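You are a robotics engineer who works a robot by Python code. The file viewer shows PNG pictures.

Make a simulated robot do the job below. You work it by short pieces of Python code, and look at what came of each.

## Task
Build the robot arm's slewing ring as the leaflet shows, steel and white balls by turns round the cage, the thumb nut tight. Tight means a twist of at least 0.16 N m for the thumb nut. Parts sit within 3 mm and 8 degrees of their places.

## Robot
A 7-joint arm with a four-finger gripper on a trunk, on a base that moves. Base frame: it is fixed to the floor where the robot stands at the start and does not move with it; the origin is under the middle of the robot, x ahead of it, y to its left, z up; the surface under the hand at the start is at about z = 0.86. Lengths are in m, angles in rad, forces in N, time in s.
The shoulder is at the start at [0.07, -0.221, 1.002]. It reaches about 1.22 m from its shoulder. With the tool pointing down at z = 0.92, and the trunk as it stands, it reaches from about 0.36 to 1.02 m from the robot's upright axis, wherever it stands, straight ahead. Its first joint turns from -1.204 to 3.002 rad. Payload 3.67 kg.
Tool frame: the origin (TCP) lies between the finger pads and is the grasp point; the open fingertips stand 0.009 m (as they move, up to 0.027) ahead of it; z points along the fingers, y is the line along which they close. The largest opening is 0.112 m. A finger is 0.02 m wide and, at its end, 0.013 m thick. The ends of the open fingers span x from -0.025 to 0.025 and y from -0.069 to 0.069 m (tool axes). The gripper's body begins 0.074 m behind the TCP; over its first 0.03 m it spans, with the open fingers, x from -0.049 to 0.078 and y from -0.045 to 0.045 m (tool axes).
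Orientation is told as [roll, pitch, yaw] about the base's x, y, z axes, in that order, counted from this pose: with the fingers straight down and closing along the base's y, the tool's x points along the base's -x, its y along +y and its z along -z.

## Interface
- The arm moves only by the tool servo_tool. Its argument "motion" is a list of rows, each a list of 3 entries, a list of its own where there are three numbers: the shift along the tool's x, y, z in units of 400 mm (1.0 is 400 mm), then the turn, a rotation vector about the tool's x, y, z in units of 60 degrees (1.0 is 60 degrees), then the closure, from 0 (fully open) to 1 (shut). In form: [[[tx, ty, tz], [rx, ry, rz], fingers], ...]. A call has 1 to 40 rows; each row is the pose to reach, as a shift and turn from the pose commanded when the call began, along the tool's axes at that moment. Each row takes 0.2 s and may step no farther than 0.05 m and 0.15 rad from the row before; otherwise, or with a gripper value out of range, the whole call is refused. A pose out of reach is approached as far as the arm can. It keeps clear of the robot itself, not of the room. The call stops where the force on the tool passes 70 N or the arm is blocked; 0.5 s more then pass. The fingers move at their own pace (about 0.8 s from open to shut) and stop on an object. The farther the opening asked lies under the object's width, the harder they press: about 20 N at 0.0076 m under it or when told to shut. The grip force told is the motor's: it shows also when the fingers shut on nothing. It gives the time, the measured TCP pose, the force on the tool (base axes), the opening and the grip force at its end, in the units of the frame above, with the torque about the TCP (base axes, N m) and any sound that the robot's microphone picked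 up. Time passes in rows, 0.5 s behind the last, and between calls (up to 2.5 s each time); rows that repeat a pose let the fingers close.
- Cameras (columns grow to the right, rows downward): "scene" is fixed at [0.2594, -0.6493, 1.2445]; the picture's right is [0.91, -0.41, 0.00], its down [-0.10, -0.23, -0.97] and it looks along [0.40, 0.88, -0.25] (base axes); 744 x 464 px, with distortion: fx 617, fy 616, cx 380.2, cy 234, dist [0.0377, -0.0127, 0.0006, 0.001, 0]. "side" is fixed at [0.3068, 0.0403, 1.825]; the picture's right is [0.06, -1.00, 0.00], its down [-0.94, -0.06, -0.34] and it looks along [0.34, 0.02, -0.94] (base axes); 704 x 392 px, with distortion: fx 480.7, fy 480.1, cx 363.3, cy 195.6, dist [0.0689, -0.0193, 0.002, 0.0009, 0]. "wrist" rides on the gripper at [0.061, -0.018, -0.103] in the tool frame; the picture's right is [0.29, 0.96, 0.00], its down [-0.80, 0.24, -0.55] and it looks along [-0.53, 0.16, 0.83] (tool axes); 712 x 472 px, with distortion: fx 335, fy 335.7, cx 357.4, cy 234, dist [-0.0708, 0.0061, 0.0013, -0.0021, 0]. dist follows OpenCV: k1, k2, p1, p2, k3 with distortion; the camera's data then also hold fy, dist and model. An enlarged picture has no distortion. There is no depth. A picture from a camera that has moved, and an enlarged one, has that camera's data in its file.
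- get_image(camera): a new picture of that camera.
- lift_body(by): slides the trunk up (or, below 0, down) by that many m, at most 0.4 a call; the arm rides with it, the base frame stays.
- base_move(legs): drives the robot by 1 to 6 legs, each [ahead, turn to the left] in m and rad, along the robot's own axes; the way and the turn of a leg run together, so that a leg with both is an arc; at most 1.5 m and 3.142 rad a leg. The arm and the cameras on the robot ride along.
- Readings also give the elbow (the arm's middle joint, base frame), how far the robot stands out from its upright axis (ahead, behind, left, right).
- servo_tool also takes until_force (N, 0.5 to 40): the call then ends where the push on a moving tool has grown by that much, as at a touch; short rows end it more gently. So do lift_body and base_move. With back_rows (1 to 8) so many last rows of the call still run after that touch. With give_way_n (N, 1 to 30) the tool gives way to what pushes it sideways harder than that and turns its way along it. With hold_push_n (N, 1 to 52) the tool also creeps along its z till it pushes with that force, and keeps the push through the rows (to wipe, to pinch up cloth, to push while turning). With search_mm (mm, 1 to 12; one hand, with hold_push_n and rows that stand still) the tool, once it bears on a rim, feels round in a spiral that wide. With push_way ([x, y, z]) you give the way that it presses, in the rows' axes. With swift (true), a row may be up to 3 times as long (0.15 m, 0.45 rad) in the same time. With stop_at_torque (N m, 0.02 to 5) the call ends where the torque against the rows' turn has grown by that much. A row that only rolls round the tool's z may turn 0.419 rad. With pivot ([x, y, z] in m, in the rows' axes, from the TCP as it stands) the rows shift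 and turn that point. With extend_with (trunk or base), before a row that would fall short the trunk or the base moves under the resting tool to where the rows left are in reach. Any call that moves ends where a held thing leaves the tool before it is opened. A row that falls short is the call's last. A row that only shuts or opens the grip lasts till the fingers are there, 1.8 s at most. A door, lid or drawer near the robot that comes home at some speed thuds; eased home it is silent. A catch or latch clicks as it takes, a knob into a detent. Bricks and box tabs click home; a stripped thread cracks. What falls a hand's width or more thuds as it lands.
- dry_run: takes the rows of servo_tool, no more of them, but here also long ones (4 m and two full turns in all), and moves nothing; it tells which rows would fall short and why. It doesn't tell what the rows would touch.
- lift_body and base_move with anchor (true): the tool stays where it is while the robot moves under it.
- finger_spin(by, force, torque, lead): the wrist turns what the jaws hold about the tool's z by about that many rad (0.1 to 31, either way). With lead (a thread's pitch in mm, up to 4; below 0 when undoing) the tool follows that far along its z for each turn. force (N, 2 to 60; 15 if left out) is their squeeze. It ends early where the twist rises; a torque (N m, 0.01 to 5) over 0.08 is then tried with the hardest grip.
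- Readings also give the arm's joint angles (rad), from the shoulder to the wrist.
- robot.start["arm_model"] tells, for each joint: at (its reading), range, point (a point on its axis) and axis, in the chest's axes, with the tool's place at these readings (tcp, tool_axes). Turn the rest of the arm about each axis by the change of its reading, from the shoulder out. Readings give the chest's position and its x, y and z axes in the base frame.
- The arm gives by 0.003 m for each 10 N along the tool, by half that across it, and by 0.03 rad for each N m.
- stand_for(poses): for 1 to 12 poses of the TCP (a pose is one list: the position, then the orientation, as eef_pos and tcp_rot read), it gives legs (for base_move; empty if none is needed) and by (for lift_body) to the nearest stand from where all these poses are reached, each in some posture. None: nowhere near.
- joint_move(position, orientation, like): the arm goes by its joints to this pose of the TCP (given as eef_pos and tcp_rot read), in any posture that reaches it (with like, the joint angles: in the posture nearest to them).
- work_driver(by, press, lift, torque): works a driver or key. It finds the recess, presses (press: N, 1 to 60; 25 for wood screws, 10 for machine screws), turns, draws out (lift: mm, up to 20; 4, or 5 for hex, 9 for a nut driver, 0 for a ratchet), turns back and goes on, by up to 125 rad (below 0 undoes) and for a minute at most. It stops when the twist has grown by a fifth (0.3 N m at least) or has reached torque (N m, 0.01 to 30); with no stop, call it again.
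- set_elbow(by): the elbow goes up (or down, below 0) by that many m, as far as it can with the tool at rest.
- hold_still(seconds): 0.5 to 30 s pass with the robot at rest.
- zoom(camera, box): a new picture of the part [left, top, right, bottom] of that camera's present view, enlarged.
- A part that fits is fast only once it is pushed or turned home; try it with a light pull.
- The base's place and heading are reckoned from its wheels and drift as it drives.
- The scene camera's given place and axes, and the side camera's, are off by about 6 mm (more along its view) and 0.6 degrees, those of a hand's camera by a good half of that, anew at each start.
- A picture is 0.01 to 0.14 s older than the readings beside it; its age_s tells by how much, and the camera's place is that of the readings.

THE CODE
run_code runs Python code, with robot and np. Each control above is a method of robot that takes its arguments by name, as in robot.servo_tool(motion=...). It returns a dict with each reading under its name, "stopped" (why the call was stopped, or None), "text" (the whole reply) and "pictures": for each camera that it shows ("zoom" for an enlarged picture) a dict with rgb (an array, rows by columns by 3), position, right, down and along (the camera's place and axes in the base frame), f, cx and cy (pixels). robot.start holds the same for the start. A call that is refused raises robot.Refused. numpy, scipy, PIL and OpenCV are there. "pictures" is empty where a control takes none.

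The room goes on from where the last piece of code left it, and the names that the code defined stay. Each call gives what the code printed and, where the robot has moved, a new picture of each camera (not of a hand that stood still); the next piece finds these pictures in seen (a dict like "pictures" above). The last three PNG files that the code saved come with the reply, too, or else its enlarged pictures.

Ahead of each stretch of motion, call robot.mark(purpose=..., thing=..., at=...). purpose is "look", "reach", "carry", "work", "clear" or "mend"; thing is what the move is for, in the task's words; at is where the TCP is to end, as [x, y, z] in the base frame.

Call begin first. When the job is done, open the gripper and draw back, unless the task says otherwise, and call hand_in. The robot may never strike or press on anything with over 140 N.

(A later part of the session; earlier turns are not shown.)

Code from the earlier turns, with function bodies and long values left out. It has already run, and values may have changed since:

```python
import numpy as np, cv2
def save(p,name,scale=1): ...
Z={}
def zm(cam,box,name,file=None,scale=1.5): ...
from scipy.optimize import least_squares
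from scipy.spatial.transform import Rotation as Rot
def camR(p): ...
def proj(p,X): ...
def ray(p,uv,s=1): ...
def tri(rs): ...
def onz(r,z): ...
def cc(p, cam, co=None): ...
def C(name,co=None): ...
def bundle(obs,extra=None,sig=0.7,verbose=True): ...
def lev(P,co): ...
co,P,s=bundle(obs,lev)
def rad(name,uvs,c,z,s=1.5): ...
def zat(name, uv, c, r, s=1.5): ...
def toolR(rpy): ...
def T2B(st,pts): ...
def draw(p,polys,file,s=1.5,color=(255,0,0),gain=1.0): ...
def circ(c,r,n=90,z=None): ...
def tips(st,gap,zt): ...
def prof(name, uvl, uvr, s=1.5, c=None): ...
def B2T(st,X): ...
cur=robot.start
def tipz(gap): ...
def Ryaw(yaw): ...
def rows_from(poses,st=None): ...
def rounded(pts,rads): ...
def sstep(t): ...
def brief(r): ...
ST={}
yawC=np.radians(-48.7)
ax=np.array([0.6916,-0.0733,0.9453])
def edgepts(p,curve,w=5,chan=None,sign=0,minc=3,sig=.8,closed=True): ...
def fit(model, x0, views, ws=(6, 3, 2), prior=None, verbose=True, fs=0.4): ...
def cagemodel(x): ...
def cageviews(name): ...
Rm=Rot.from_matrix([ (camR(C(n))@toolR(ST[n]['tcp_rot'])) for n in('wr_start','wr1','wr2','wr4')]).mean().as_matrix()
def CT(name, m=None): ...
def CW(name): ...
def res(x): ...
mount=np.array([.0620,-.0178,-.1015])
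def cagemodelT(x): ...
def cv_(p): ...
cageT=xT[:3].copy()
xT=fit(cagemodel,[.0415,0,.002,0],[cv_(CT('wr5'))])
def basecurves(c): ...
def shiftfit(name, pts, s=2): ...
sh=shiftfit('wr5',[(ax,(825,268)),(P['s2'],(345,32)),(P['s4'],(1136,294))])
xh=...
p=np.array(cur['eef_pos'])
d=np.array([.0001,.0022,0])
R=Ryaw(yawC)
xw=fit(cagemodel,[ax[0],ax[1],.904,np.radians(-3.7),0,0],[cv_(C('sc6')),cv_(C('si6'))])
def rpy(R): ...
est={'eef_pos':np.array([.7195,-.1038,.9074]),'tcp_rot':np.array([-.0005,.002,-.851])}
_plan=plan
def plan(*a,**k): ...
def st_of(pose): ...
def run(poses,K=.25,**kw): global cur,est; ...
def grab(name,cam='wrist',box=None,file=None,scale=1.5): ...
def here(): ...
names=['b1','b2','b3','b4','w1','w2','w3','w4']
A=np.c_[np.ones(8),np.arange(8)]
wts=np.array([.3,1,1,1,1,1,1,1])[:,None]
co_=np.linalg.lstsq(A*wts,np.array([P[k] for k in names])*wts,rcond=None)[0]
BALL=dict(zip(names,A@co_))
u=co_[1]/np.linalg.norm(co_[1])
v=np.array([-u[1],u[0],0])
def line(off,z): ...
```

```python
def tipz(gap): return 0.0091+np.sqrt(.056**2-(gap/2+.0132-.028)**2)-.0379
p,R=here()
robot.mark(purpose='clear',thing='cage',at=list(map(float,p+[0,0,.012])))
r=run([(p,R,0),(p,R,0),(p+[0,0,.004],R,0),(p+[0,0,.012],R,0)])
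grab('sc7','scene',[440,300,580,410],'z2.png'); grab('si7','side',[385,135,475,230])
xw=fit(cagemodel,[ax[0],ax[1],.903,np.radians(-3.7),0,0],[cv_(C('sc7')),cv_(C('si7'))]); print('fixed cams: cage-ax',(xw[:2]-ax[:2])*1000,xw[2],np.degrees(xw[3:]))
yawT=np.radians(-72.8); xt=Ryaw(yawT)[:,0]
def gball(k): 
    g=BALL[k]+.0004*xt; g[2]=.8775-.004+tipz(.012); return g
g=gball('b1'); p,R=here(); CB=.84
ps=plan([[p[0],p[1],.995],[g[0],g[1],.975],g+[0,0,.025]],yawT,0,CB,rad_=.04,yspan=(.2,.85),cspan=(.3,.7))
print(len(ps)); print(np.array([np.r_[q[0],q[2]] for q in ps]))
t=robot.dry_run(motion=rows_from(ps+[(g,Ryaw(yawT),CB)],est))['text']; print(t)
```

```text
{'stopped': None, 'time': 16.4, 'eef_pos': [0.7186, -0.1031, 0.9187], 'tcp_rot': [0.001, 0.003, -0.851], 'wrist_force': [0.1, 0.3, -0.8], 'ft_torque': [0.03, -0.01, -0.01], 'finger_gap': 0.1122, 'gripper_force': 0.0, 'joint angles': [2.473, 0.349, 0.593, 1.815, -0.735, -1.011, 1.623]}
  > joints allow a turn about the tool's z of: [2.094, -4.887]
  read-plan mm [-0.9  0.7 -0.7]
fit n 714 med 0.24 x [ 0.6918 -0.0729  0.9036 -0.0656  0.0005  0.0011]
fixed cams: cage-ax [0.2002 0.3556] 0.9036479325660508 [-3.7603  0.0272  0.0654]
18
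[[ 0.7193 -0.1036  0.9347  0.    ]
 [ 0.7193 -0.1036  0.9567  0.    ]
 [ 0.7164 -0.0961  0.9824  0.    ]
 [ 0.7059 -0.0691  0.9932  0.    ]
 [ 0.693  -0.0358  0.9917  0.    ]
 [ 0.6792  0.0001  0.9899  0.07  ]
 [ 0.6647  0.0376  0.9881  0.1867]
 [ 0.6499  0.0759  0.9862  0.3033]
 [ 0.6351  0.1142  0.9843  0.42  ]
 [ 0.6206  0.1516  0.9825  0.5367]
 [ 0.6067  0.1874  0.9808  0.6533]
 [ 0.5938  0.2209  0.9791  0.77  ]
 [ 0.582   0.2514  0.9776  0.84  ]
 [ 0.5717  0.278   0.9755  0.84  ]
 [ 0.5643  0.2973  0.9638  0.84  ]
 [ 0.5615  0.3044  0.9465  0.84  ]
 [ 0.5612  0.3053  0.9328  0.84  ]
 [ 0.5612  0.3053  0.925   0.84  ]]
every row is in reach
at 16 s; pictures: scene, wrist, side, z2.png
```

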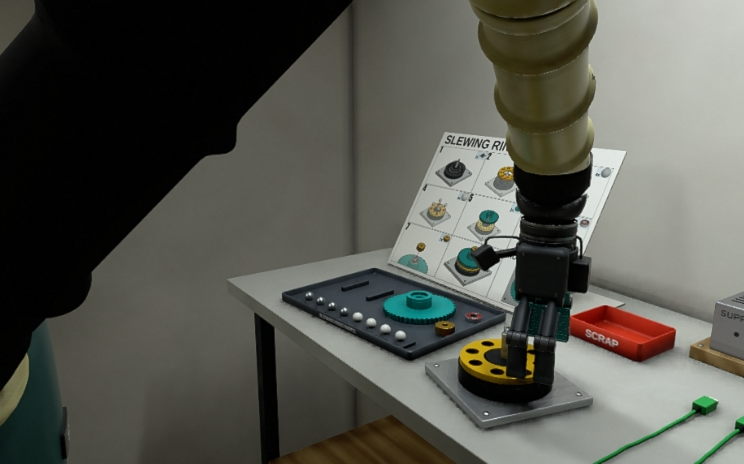

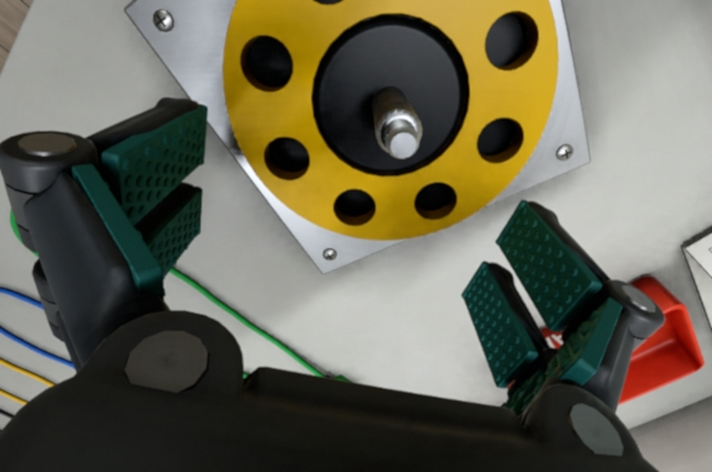

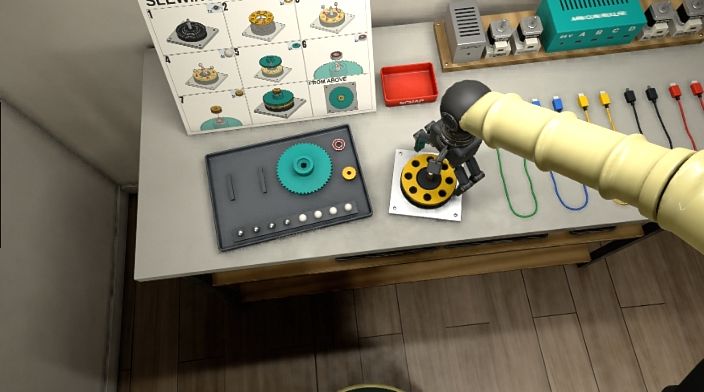

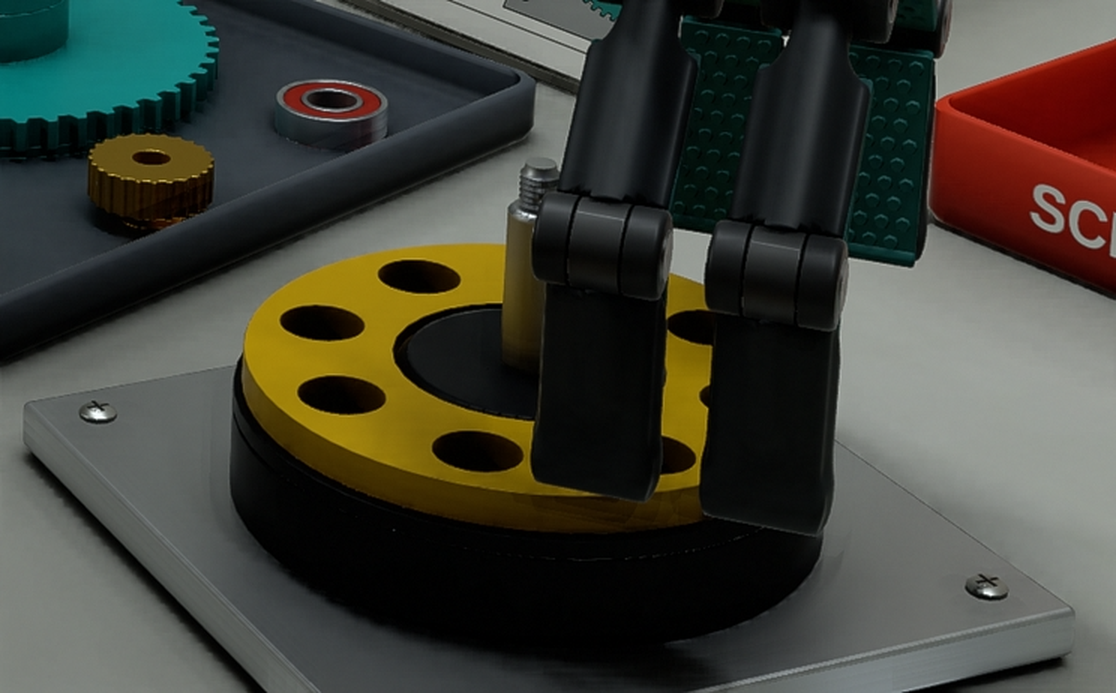

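```python
cageW=xw[:4].copy()
robot.mark(purpose='reach',thing='steel ball',at=list(map(float,g)))
r=run(ps)
grab('wr8'); grab('sc8','scene',[275,245,385,330])
def sphere(p,c,r_=.008,n=40):
    d=c-np.array(p['position']); L=np.linalg.norm(d); d=d/L; a=np.cross(d,[.3,.5,.1]); a/=np.linalg.norm(a); b=np.cross(d,a)
    t=np.linspace(0,2*np.pi,n,endpoint=False); rr=r_*np.sqrt(1-(r_/L)**2)
    return c-d*r_*r_/L+rr*(np.outer(np.cos(t),a)+np.outer(np.sin(t),b))
q=CW('wr8'); draw(q,[sphere(q,BALL[k]) for k in names[:3]]+tips(est,cur['finger_gap'],tipz(cur['finger_gap'])),'z1.png',2,gain=1.8)
draw(C('sc8'),tips(est,cur['finger_gap'],tipz(cur['finger_gap'])),'z2.png',1.5,gain=1.8)
```

```text
{'stopped': None, 'time': 20.4, 'eef_pos': [0.559, 0.3044, 0.9233], 'tcp_rot': [0.002, -0.004, -1.268], 'wrist_force': [0.0, 0.1, -0.3], 'ft_torque': [0.0, 0.03, -0.02], 'finger_gap': 0.0179, 'gripper_force': 0.0, 'joint angles': [2.51, -0.241, 0.93, 1.649, -0.459, -0.97, 2.443]}
  > joints allow a turn about the tool's z of: [0.0, -5.934]
  read-plan mm [-2.2 -0.9 -1.7]
at 20 s; pictures: scene, wrist, side, z1.png, z2.png
```

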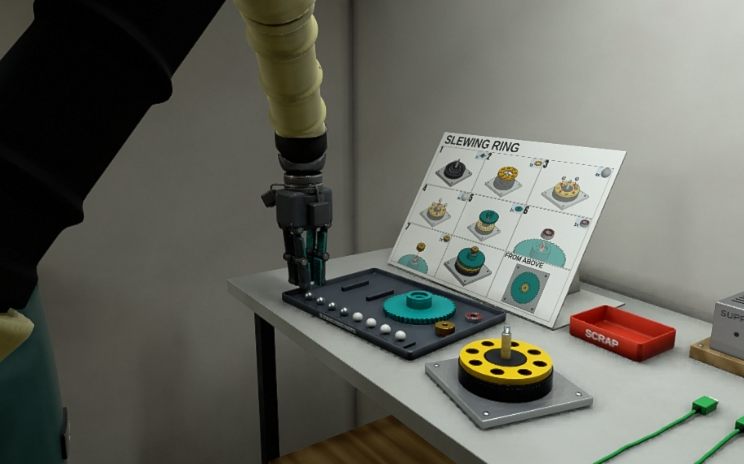

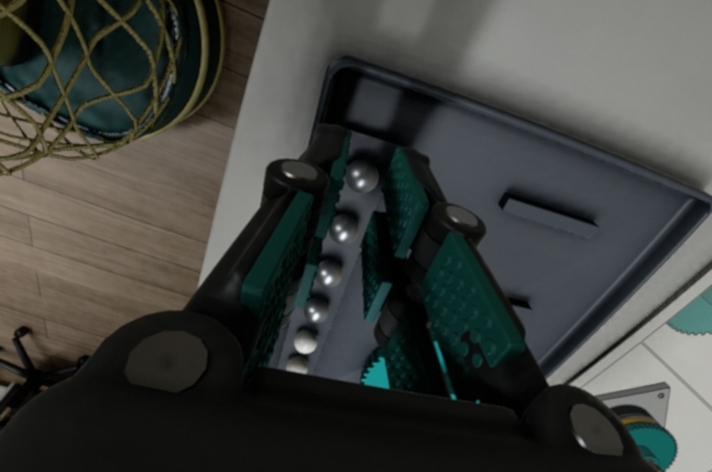

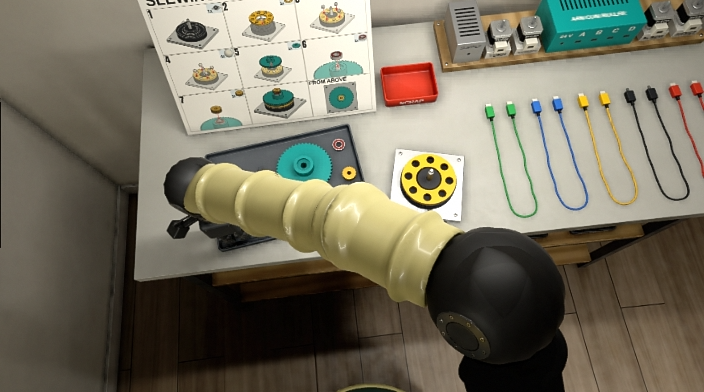

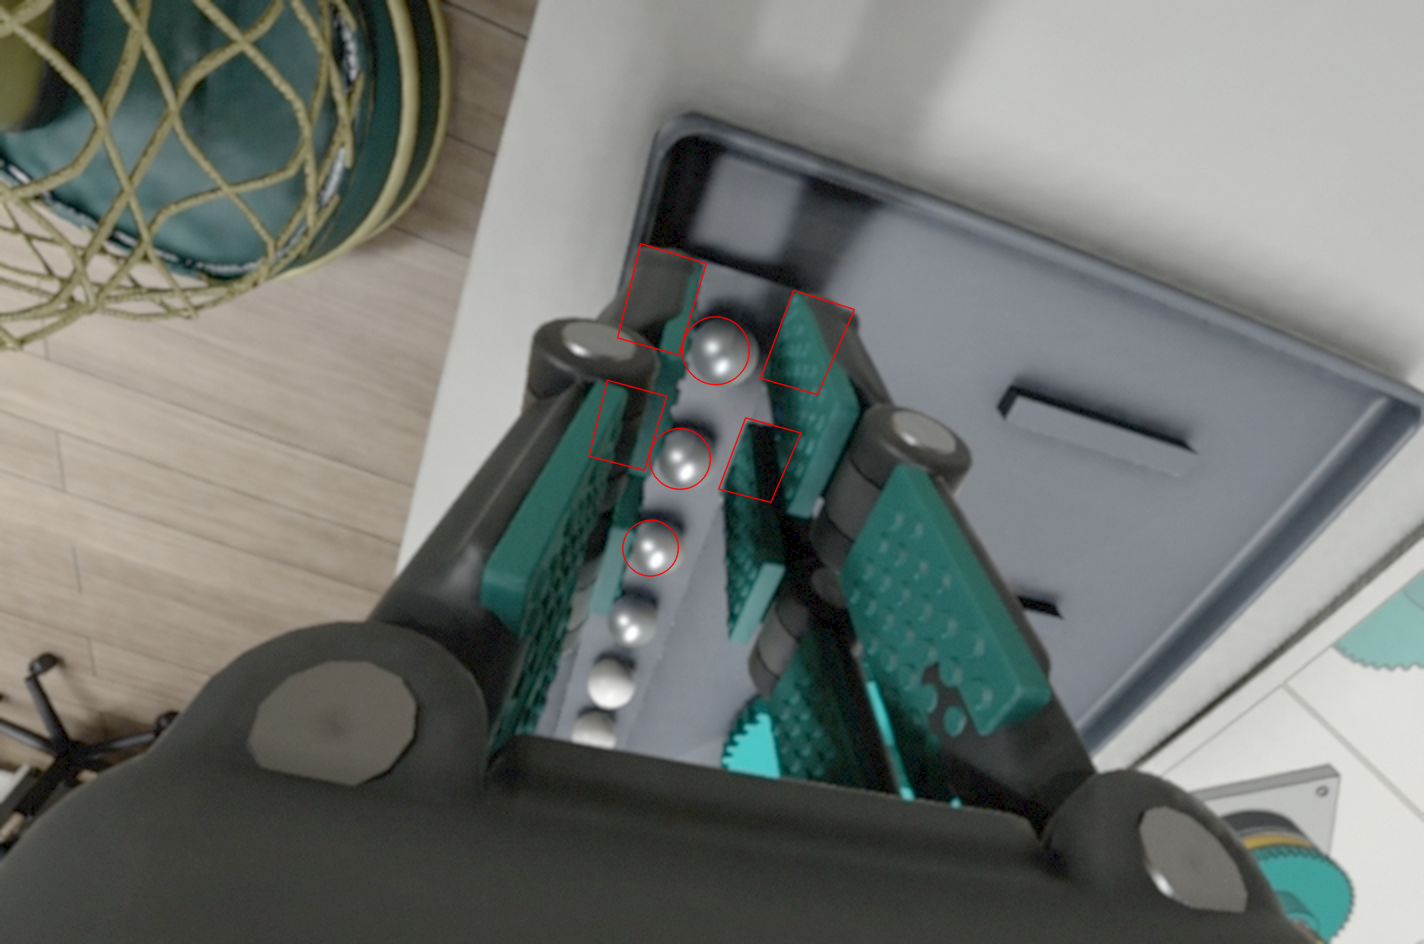

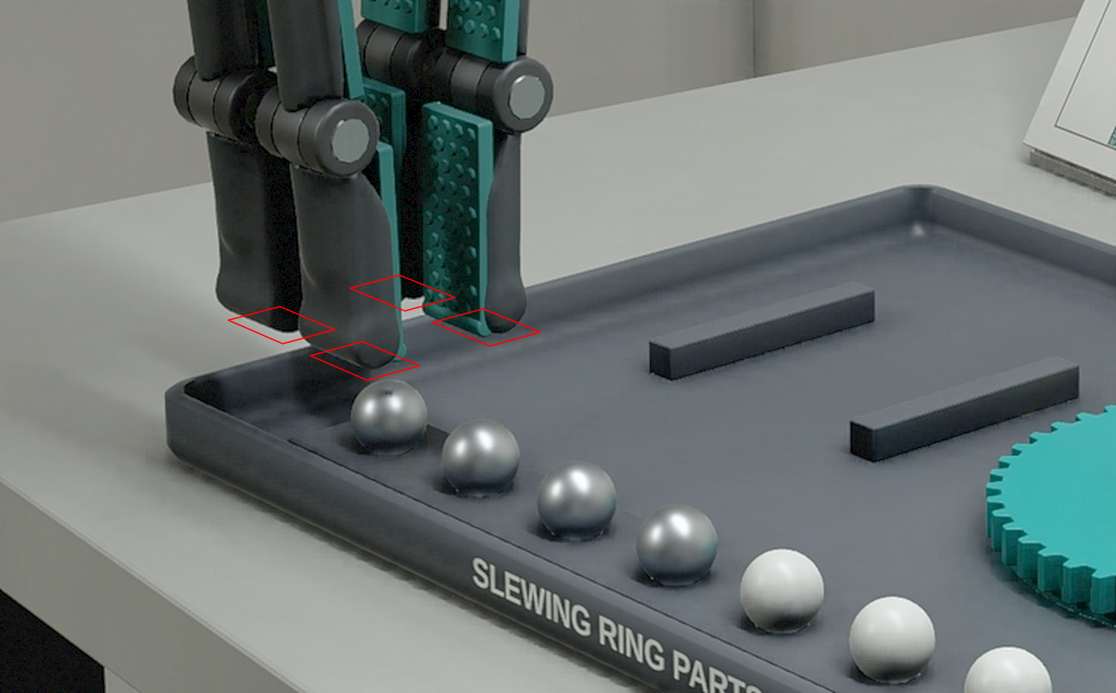

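```python
def bolt(gap,sy,sx=-1):
    y=gap/2+.0137; return np.array([sx*.0262,sy*y,-.0793+np.sqrt(.0562**2-(y-.0285)**2)])
# check of the bolt model where the pose is known (cage in the hand)
xs=fit(cagemodel,[.6715,.309,.917,np.radians(17.2)],[cv_(C('sc3'))],prior=lambda x:(x[:2]-[.6713,.3102])/3e-4)
stx={'eef_pos':xs[:3]-Ryaw(yawT)@cageT,'tcp_rot':np.array([0,0,yawT])}
print(stx,[(proj(C('sc3'),T2B(stx,bolt(.1057,sy)))+.5)*1.5-.5 for sy in(-1,1)],'seen (413,297),(904,171)')
print([(proj(C('sc8'),T2B(est,bolt(.0179,sy)))+.5)*1.5-.5 for sy in(-1,1)],'seen (349,141),(523,97)')
grab('wr8z','wrist',[270,140,420,380]); q=CW('wr8z'); draw(q,[sphere(q,BALL[k]) for k in names[:6]],'z1.png',2,gain=1.5)
```

```text
fit n 279 med 0.25 x [0.6713 0.3118 0.9148 0.304 ]
{'eef_pos': array([0.684 , 0.2724, 0.9175]), 'tcp_rot': array([ 0.    ,  0.    , -1.2706])} [array([[408.5724, 299.8251]]), array([[910.4038, 172.2057]])] seen (413,297),(904,171)
[array([[359.4196, 143.9804]]), array([[540.7476, 100.3208]])] seen (349,141),(523,97)
at 20 s; pictures: z1.png
```

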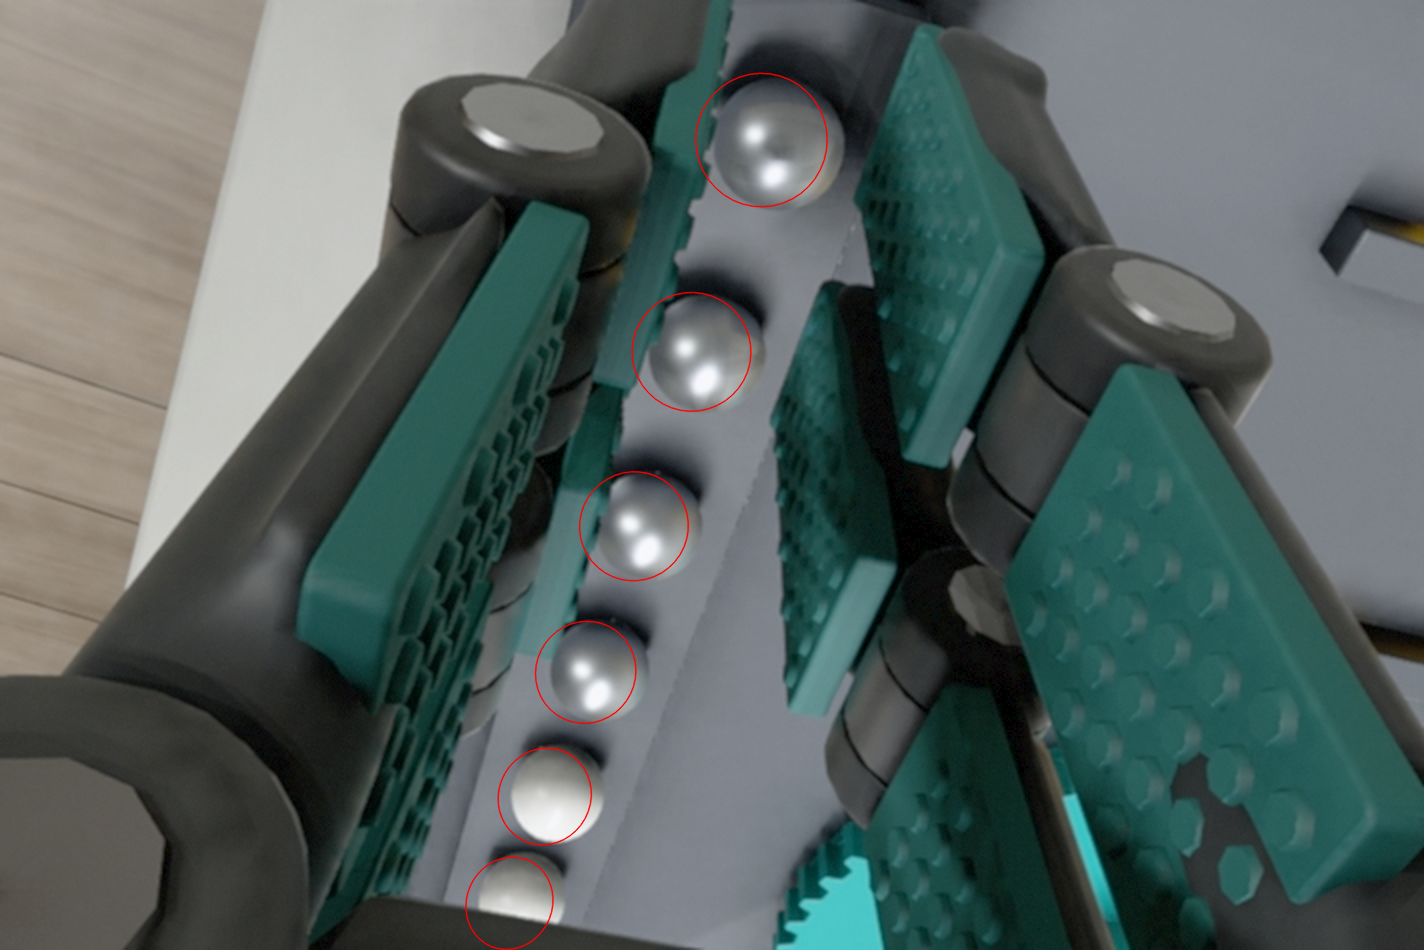

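```python
def bolt(gap,sy,sx=-1):
    y=gap/2+.0128; return np.array([sx*.0262,sy*y,-.0796+np.sqrt(.056**2-(y-.028)**2)])
def camfrom(name,st):
    q=dict(Z[name]); q['position']=T2B(st,mount)[0]; q['right'],q['down'],q['along']=Rm@toolR(st['tcp_rot']).T; return q
def locate(wobs,sobs,upd=True,sp=.002):
    # wobs: (picture, world point, uv, scale); sobs: (picture, tool point, uv, scale)
    global est
    e0=est
    def st_(x): return {'eef_pos':e0['eef_pos']+x[:3],'tcp_rot':e0['tcp_rot']+x[3:]}
    def f(x):
        st=st_(x); r=[x[:3]/sp,x[3:]/.0012]
        for n,X,uv,s in wobs: r.append((proj(camfrom(n,st),X)[0]-((np.array(uv)+.5)/s-.5))/(Z[n]['f']*.002))
        for n,X,uv,s in sobs: r.append((proj(C(n),T2B(st,X))[0]-((np.array(uv)+.5)/s-.5))/(Z[n]['f']*.0004))
        return np.concatenate(r)
    s=least_squares(f,np.zeros(6),x_scale=1e-3); print('locate',(s.x*1000).round(1),s.fun[6:].round(1))
    if upd: est=st_(s.x)
    return s.x
locate([('wr8z',BALL[k],uv,2) for k,uv in zip(names,[(778,144),(706,352),(647,526),(599,671),(557,794)])],[('sc8',bolt(.0179,-1),(349,141),1.5),('sc8',bolt(.0179,1),(523,97),1.5)])
print(est)
```

```text
locate [-2.4 -0.3  0.8  0.8 -0.6  0.3] [ 0.2  0.4  0.5  0.9  0.7  0.4  0.2  0.3  0.3  0.4  1.4 -1.2  1.8 -0.3]
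{'eef_pos': array([0.5582, 0.3047, 0.9254]), 'tcp_rot': array([ 0.0014, -0.0018, -1.2695])}
at 20 s; pictures: none, as the robot has not moved
```

```python
def descend(g,yaw,c,n=None,step=.007,lat=.45):
    # lateral correction in the first part, then straight down
    p,R=here(); R1=Ryaw(yaw); dz=g[2]-p[2]; n=n or max(2,int(np.ceil(abs(dz)/step))); out=[]
    rv=Rot.from_matrix(R.T@R1).as_rotvec()
    for i in range(1,n+1):
        t=i/n; f=min(1,t/lat); w=1-(1-t)**1.3
        out.append((np.r_[p[:2]+f*(g-p)[:2],p[2]+w*dz],R@Rot.from_rotvec(rv*f).as_matrix(),c))
    return out
robot.mark(purpose='reach',thing='steel ball',at=list(map(float,g)))
r=run(descend(g,yawT,CB,n=5),until_force=4)
if not r['stopped']:
    grab('sc9a','scene',[275,245,385,330],'z1.png')
    p,R=here(); r=run([(p,R,1),(p,R,1)])
grab('sc9','scene',[275,245,385,330],'z2.png'); grab('wr9z','wrist',[290,130,440,260],'z3.png')
```

```text
{'stopped': None, 'time': 21.8, 'eef_pos': [0.5626, 0.3062, 0.8977], 'tcp_rot': [0.003, -0.007, -1.27], 'wrist_force': [0.0, -0.3, 0.3], 'ft_torque': [0.01, -0.02, 0.0], 'finger_gap': 0.0179, 'gripper_force': 0.1, 'joint angles': [2.48, -0.258, 0.915, 1.655, -0.478, -0.934, 2.454]}
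  > joints allow a turn about the tool's z of: [0.0, -5.934]
  read-plan mm [ 1.4  0.9 -2.3]
{'stopped': None, 'time': 23.0, 'eef_pos': [0.5627, 0.306, 0.8976], 'tcp_rot': [0.003, -0.007, -1.27], 'wrist_force': [-0.3, 0.3, -0.5], 'ft_torque': [-0.02, 0.03, 0.01], 'finger_gap': 0.0119, 'gripper_force': 19.9, 'joint angles': [2.48, -0.26, 0.915, 1.655, -0.478, -0.934, 2.452]}
  > mean force: [0.01, -0.21, 0.15]
  > joints allow a turn about the tool's z of: [0.0, -5.934]
  read-plan mm [ 1.2  0.5 -1.8]
at 23 s; pictures: scene, wrist, side, z1.png, z2.png, z3.png
```

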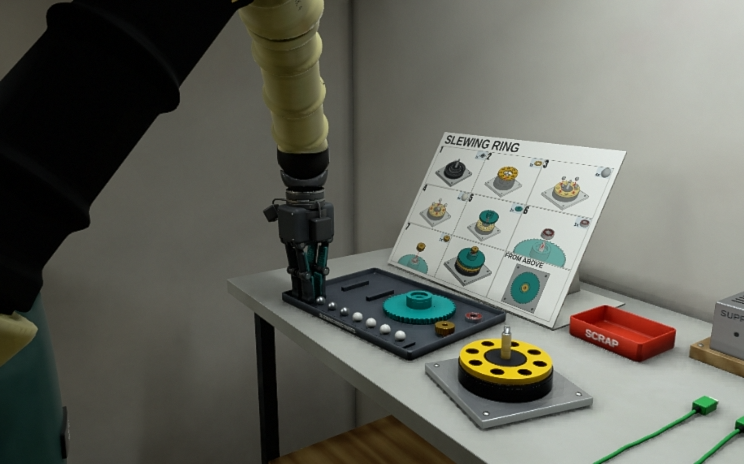

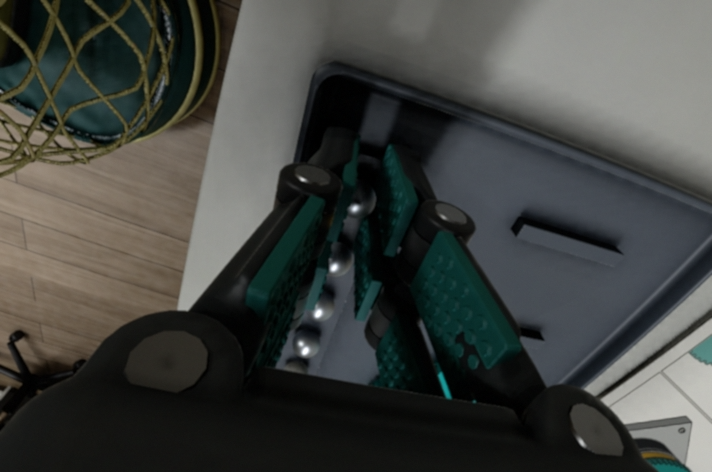

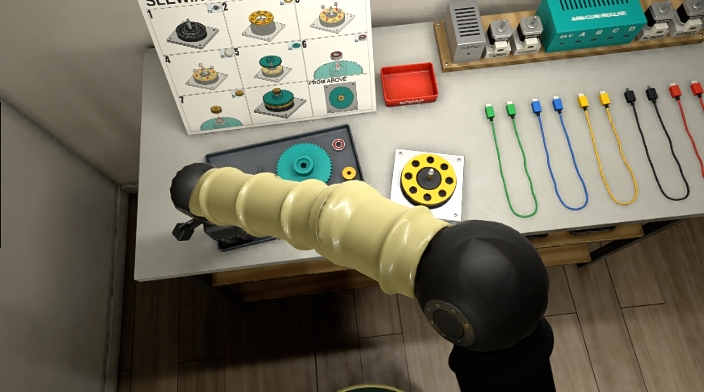

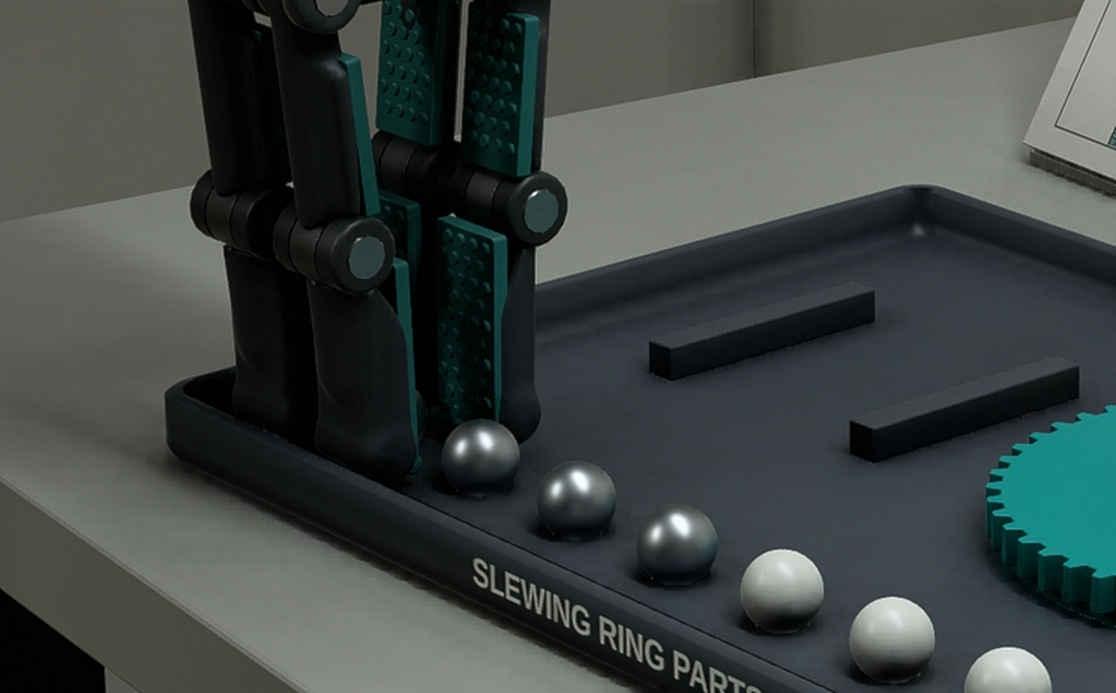

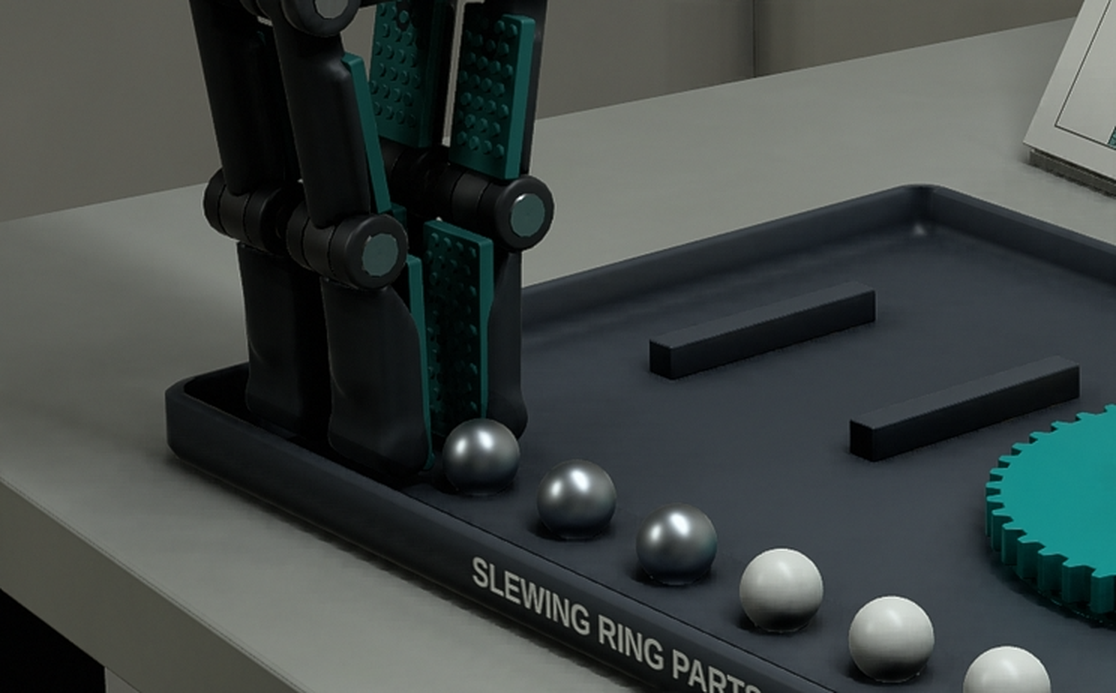

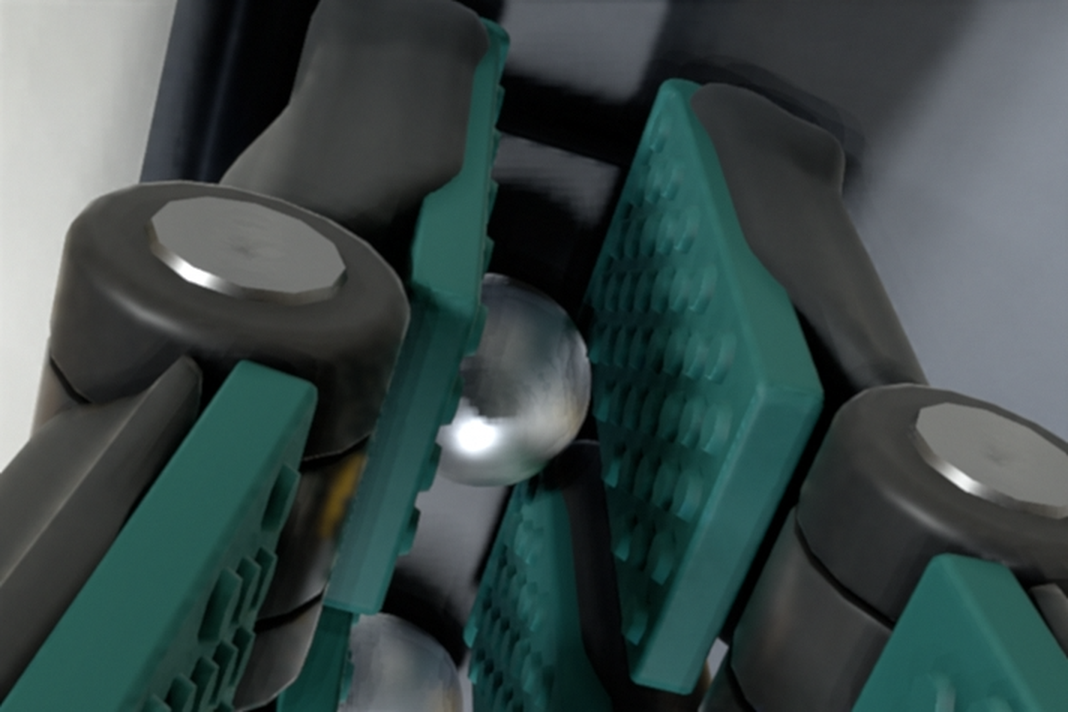

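```python
def run(poses,K=.3,quiet=False,**kw):
    global cur,est
    r=robot.servo_tool(motion=rows_from(poses,est),**kw); cur=r; brief(r)
    p,R,_=poses[-1]; m=np.array(r['eef_pos']); Rr=toolR(r['tcp_rot'])
    print('  read-plan mm',((m-p)*1000).round(1))
    moved=np.linalg.norm(p-est['eef_pos'])
    Kp=1. if (r['stopped'] or kw.get('hold_push_n')) else (.5 if moved>.1 else (.1 if moved>.002 else 0))
    rv=Rot.from_matrix(Rr@R.T).as_rotvec(); Kr=(.1 if moved>.1 else 0) if np.linalg.norm(rv)<.015 else 1.
    est={'eef_pos':p+Kp*(m-p),'tcp_rot':rpy(Rot.from_rotvec(Kr*rv).as_matrix()@R)}
    return r
def act(): return {'eef_pos':np.array(est['eef_pos']),'tcp_rot':np.array(cur['tcp_rot'])}
def grab(name,cam='wrist',box=None,file=None,scale=1.5):
    if box is None: p=robot.get_image(camera=cam)['pictures'][cam]; Z[name]=p
    else: p=zm(cam,box,name)
    ST[name]=act()
    if file: save(p,file,scale)
    return p
def locate(wobs,sobs,upd=True,sp=.002):
    global est
    e0=act()
    def st_(x): return {'eef_pos':e0['eef_pos']+x[:3],'tcp_rot':e0['tcp_rot']+x[3:]}
    def f(x):
        st=st_(x); r=[x[:3]/sp,x[3:]/.0012]
        for n,X,uv,s in wobs: r.append((proj(camfrom(n,st),X)[0]-((np.array(uv)+.5)/s-.5))/(Z[n]['f']*.002))
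        for n,X,uv,s in sobs: r.append((proj(C(n),T2B(st,X))[0]-((np.array(uv)+.5)/s-.5))/(Z[n]['f']*.0004))
        return np.concatenate(r)
    s=least_squares(f,np.zeros(6),x_scale=1e-3); print('locate',(s.x*1000).round(1),s.fun[6:].round(1))
    if upd: est={'eef_pos':e0['eef_pos']+s.x[:3],'tcp_rot':est['tcp_rot']}
    return s.x
est['tcp_rot']=np.array([.0005,-.001,yawT])
o,d=ray(CT('wr9z'),(484,380),1.5); print('ball in tool, at x=0:',o+d*(0-o[0])/d[0],' by size:',o+d*.008*Z['wr9z']['f']*1.5/106)
print(est); locate([('wr9z',BALL['b1'],(484,380),1.5)],[('sc9',bolt(.0119,-1),(380,254),1.5),('sc9',bolt(.0119,1),(527,214),1.5)]); print(est, g, B2T(act(),BALL['b1']))
def hole(k): a=cageW[3]+np.radians(45)*k; return cageW[:3]+.042*np.array([np.cos(a),np.sin(a),0])
print([hole(k) for k in range(8)])
```

```text
ball in tool, at x=0: [0.     0.     0.0218]  by size: [ 0.0009 -0.0002  0.0199]
{'eef_pos': array([0.5618, 0.3057, 0.899 ]), 'tcp_rot': array([ 0.0005, -0.001 , -1.2706])}
locate [-0.9 -0.4  0.6  0.1 -0.  -0. ] [ 0.2  0.4 -0.2 -0.4  0.9  0.1]
{'eef_pos': array([0.561 , 0.3052, 0.8996]), 'tcp_rot': array([ 0.0005, -0.001 , -1.2706])} [0.5612 0.3053 0.9   ] [[-0.0002  0.0002  0.022 ]]
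[array([ 0.7337, -0.0757,  0.9036]), array([ 0.7234, -0.0453,  0.9036]), array([ 0.6946, -0.031 ,  0.9036]), array([ 0.6641, -0.0414,  0.9036]), array([ 0.6499, -0.0702,  0.9036]), array([ 0.6602, -0.1006,  0.9036]), array([ 0.689 , -0.1149,  0.9036]), array([ 0.7195, -0.1045,  0.9036])]
at 23 s; pictures: none, as the robot has not moved
```

```python
def pinclear(poses,gap=.018):
    # least distance of the finger block from the pin along a path
    pp=np.array([q[0] for q in poses]); pp=np.r_[[est['eef_pos']],pp]; best=1
    for i in range(len(pp)-1):
        for t in np.linspace(0,1,8):
            p=pp[i]+t*(pp[i+1]-pp[i]); a=poses[i][1].T@(ax-p)
            dx=max(abs(a[0])-.0265,0); dy=max(abs(a[1])-(gap/2+.013),0); dz=max(a[2]-.031,0)
            best=min(best,np.hypot(np.hypot(dx,dy),dz))
    return best
def carry_ball(k,what,zrel,top=.992):
    h=hole(k); h[2]=zrel; p,R=here()
    ps=plan([[p[0],p[1],.965],[h[0],h[1],top],h+[0,0,.012]],yawT,1,rad_=.04)
    print(len(ps),'pin clearance',pinclear(ps)); assert pinclear(ps)>.008
    robot.mark(purpose='carry',thing=what,at=list(map(float,h)))
    return run(ps),h
r,h=carry_ball(6,'steel ball',.9326)
grab('wr10'); grab('sc10','scene',[440,300,580,410],'z2.png')
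xc_=fit(cagemodel,cageW,[cv_(CW('wr10'))],ws=(10,6,3,2)); print((xc_-cageW)*1000)
draw(CW('wr10'),cagemodel(xc_),'z1.png',2,gain=1.3)
```

```text
18 pin clearance 0.004555018670861746
Traceback (most recent call last):
  File "code28", line 16, in <module>
    r,h=carry_ball(6,'steel ball',.9326)
        ~~~~~~~~~~^^^^^^^^^^^^^^^^^^^^^^
  File "code28", line 13, in carry_ball
    print(len(ps),'pin clearance',pinclear(ps)); assert pinclear(ps)>.008
                                                        ^^^^^^^^^^^^^^^^^
AssertionError
at 23 s; pictures: none, as the robot has not moved
```

```python
def carry_ball(k,what,zrel):
    h=hole(k); h[2]=zrel; p,R=here()
    for top in np.arange(.965,1.03,.005):
        ps=plan([[p[0],p[1],.955],[h[0],h[1],top],h+[0,0,.012]],yawT,1,rad_=.04 if top<.98 else .035)
        if pinclear(ps)>.0145: break
    else: raise Exception('pin')
    print(len(ps),'top',top,'pin clearance',pinclear(ps))
    robot.mark(purpose='carry',thing=what,at=list(map(float,h)))
    return run(ps),h
r,h=carry_ball(6,'steel ball',.9326)
grab('wr10'); grab('sc10','scene',[440,300,580,410],'z2.png')
xc_=fit(cagemodel,cageW,[cv_(CW('wr10'))],ws=(10,6,3,2)); print((xc_-cageW)*1000)
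draw(CW('wr10'),cagemodel(xc_),'z1.png',2,gain=1.3)
```

```text
Traceback (most recent call last):
  File "code29", line 10, in <module>
    r,h=carry_ball(6,'steel ball',.9326)
        ~~~~~~~~~~^^^^^^^^^^^^^^^^^^^^^^
  File "code29", line 6, in carry_ball
    else: raise Exception('pin')
          ^^^^^^^^^^^^^^^^^^^^^^
Exception: pin
at 23 s; pictures: none, as the robot has not moved
```

```python
def endclear(p,R,gap=.018):
    a=R.T@(ax-p); return np.hypot(max(abs(a[0])-.0265,0),max(abs(a[1])-(gap/2+.013),0))
def carry_ball(k,what,zrel):
    h=hole(k); h[2]=zrel; p,R=here(); lim=min(.0145,endclear(h,Ryaw(yawT))-.0005)
    for top in np.arange(.965,1.03,.005):
        ps=plan([[p[0],p[1],.955],[h[0],h[1],top],h+[0,0,.012]],yawT,1,rad_=.04 if top<.98 else .035)
        if pinclear(ps)>lim: break
    else: raise Exception('pin')
    print(len(ps),'top',top,'pin clearance',pinclear(ps))
    robot.mark(purpose='carry',thing=what,at=list(map(float,h)))
    return run(ps),h
r,h=carry_ball(6,'steel ball',.9326)
grab('wr10'); grab('sc10','scene',[440,300,580,410],'z2.png')
xc_=fit(cagemodel,cageW,[cv_(CW('wr10'))],ws=(10,6,3,2)); print((xc_-cageW)*1000)
draw(CW('wr10'),cagemodel(xc_),'z1.png',2,gain=1.3)
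```

```text
18 top 1.0150000000000001 pin clearance 0.012316491037632413
{'stopped': None, 'time': 27.1, 'eef_pos': [0.6912, -0.1139, 0.9428], 'tcp_rot': [0.005, 0.001, -1.267], 'wrist_force': [0.4, -0.2, -0.3], 'ft_torque': [-0.01, -0.01, 0.02], 'finger_gap': 0.0119, 'gripper_force': 19.3, 'joint angles': [2.534, 0.386, 0.595, 1.878, -0.74, -1.026, 2.059]}
  > joints allow a turn about the tool's z of: [1.745, -5.411]
  read-plan mm [ 2.2  1.  -1.8]
fit n 322 med 0.47 x [ 0.6899 -0.0728  0.904  -0.0645]
[-1.9266  0.1476  0.3485  1.1295]
at 27 s; pictures: scene, wrist, side, z2.png, z1.png
```

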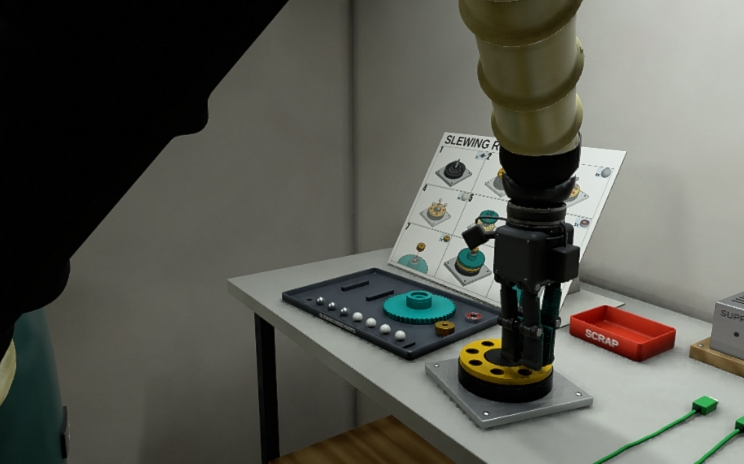

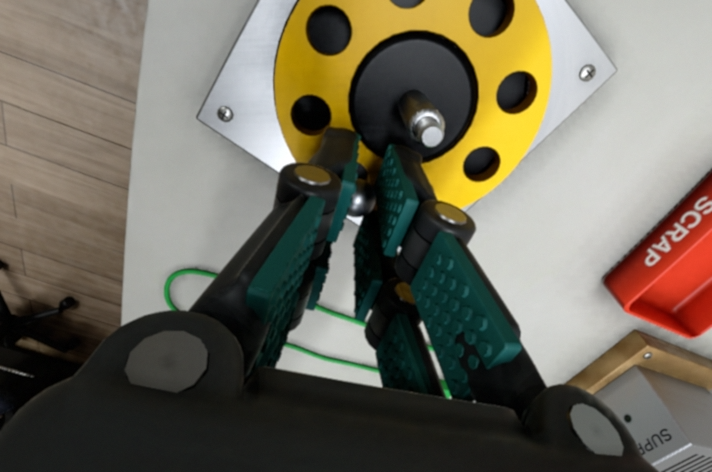

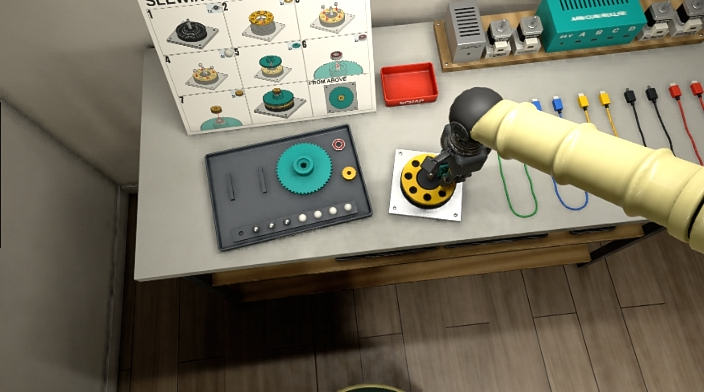

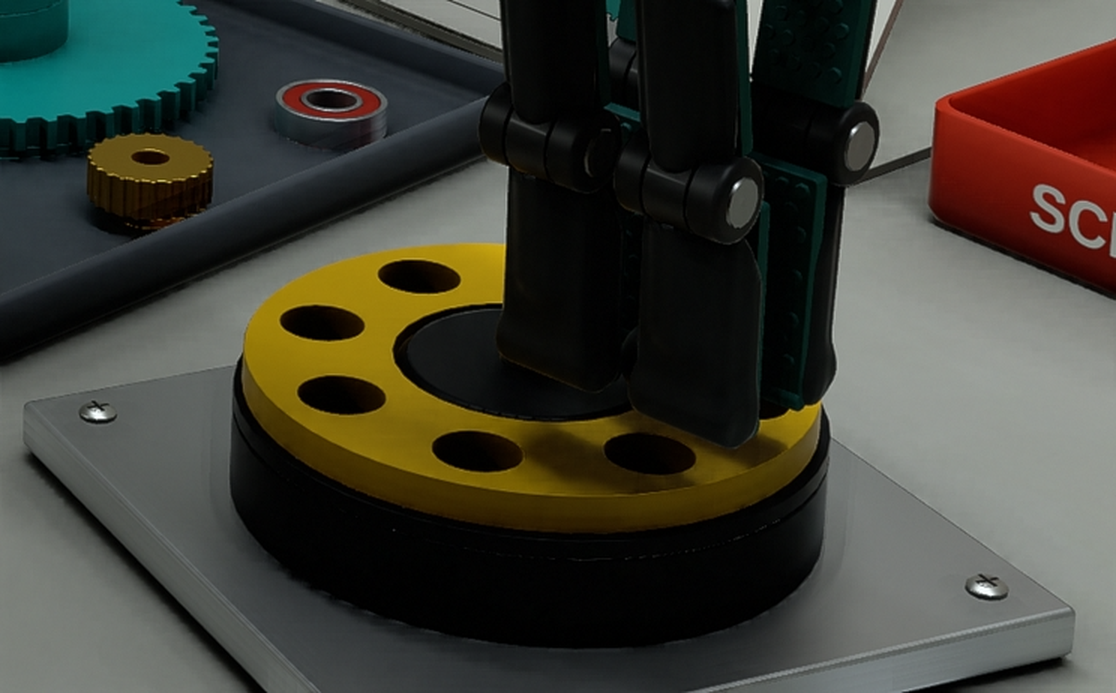

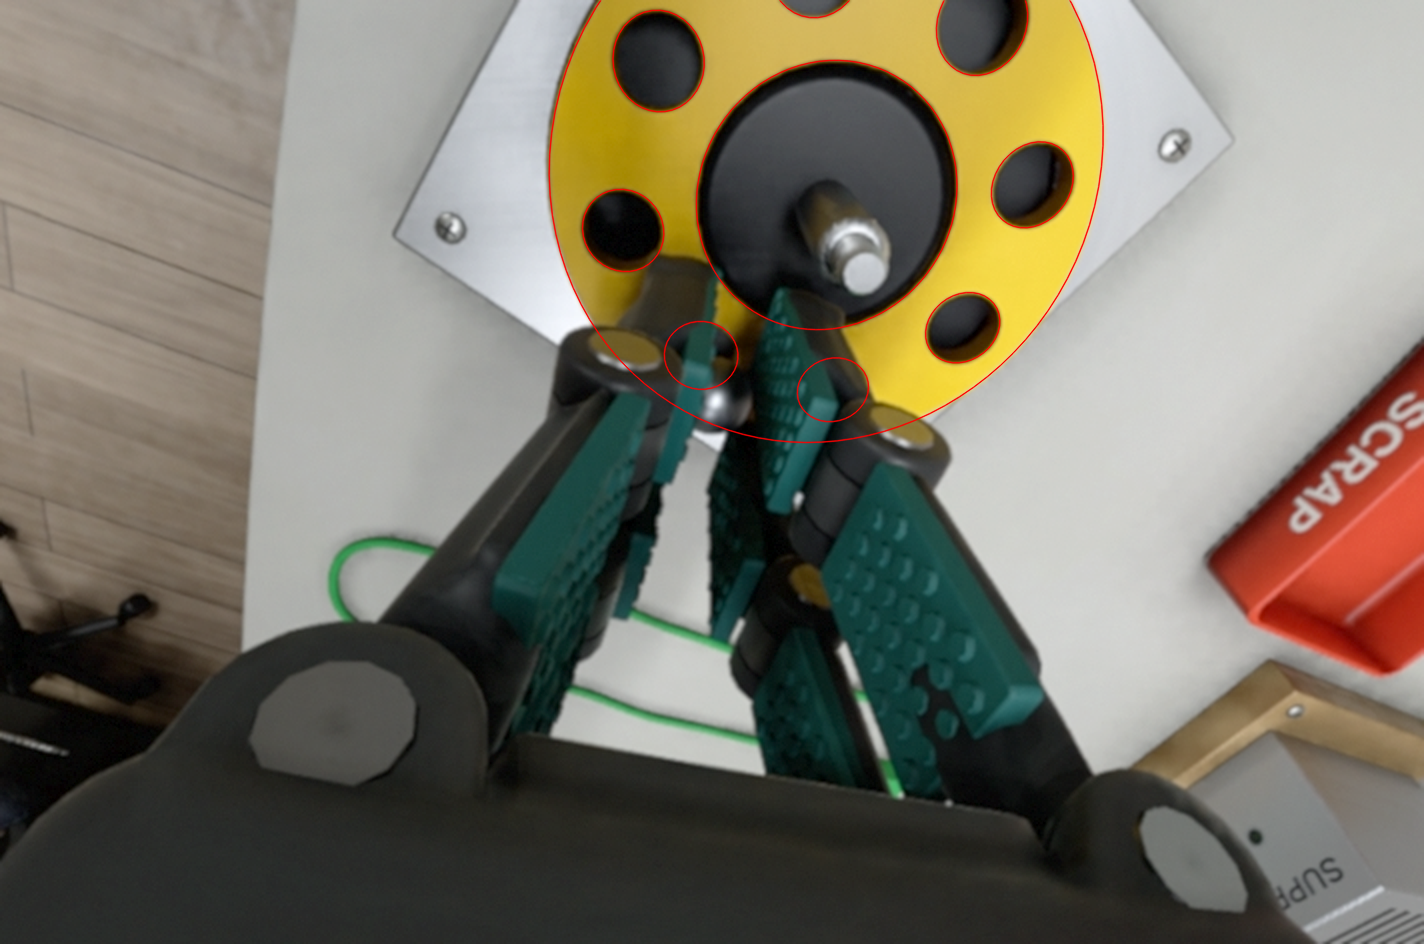

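```python
def loc_cage(name,skip=()):
    global est
    grab(name); q=CW(name)
    x=fit(cagemodel,cageW,[cv_(q)],ws=(10,6,3,2),verbose=False); d=x-cageW; print('cage seen off by',(d*1000).round(1))
    assert np.abs(d[:3]).max()<.006
    return x,d
def release_ball(h,what):
    ps=descend(h,yawT,1,n=3,lat=.6); p,R,_=ps[-1]
    robot.mark(purpose='carry',thing=what,at=list(map(float,h)))
    return run(ps+[(p,R,1),(p,R,CB),(p,R,CB)])
est['eef_pos']=est['eef_pos']-(xc_-cageW)[:3]; est['tcp_rot']=np.array([.002,-.001,yawT+.004])
r=release_ball(h,'steel ball')
grab('wr11'); grab('sc11','scene',[440,300,580,410],'z2.png')
x,d=loc_cage('wr11'); print('ball axis from hole',(est['eef_pos']-d[:3]-h)*1000)
# test of an automatic ball finder on the earlier picture
def loc_balls(name,ks,verbose=True):
    q=CW(name)
    def model(x): return [sphere(q,BALL[k]+x) for k in ks]
    def mask(k):
        uv=proj(q,sphere(q,BALL[k])); w=uv-uv.mean(0); w/=np.linalg.norm(w,axis=1)[:,None]; return w[:,0]>-.5
    sc=Z[name]['f']/335
    x=fit(model,np.zeros(3),[(q,[(i,None,-1 if k[0]=='w' else 0,1,mask(k)) for i,k in enumerate(ks)])],ws=(5*sc,3*sc,1.5*sc,1*sc),prior=lambda x:np.repeat(x[2]/.003,30),verbose=False,fs=.8)
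    if verbose: print('balls seen off by',(x*1000).round(1))
    return x,model(x),q
ST['wr8z']['tcp_rot']=np.array([.002,-.004,-1.268]); print(ST['wr8z'])
x,cvs,q=loc_balls('wr8z',names[:5]); draw(q,cvs,'z1.png',1.2,gain=1.5)
```

```text
{'stopped': None, 'time': 28.9, 'eef_pos': [0.6886, -0.1142, 0.934], 'tcp_rot': [0.006, 0.0, -1.268], 'wrist_force': [0.7, 0.0, -0.2], 'ft_torque': [-0.01, -0.02, 0.03], 'finger_gap': 0.0184, 'gripper_force': 0.2, 'joint angles': [2.532, 0.382, 0.586, 1.894, -0.745, -1.005, 2.066]}
  > mean force: [0.02, -0.05, -0.17]
  > joints allow a turn about the tool's z of: [1.745, -5.411]
  read-plan mm [-0.4  0.7  1.4]
cage seen off by [ 1.5 -1.2 -1.5  4.1]
ball axis from hole [-1.5151  1.3053  1.592 ]
{'eef_pos': array([0.5606, 0.3051, 0.9246]), 'tcp_rot': array([ 0.002, -0.004, -1.268])}
balls seen off by [ 2.4  0.2 -0.9]
at 29 s; pictures: scene, wrist, side, z2.png, z1.png
```

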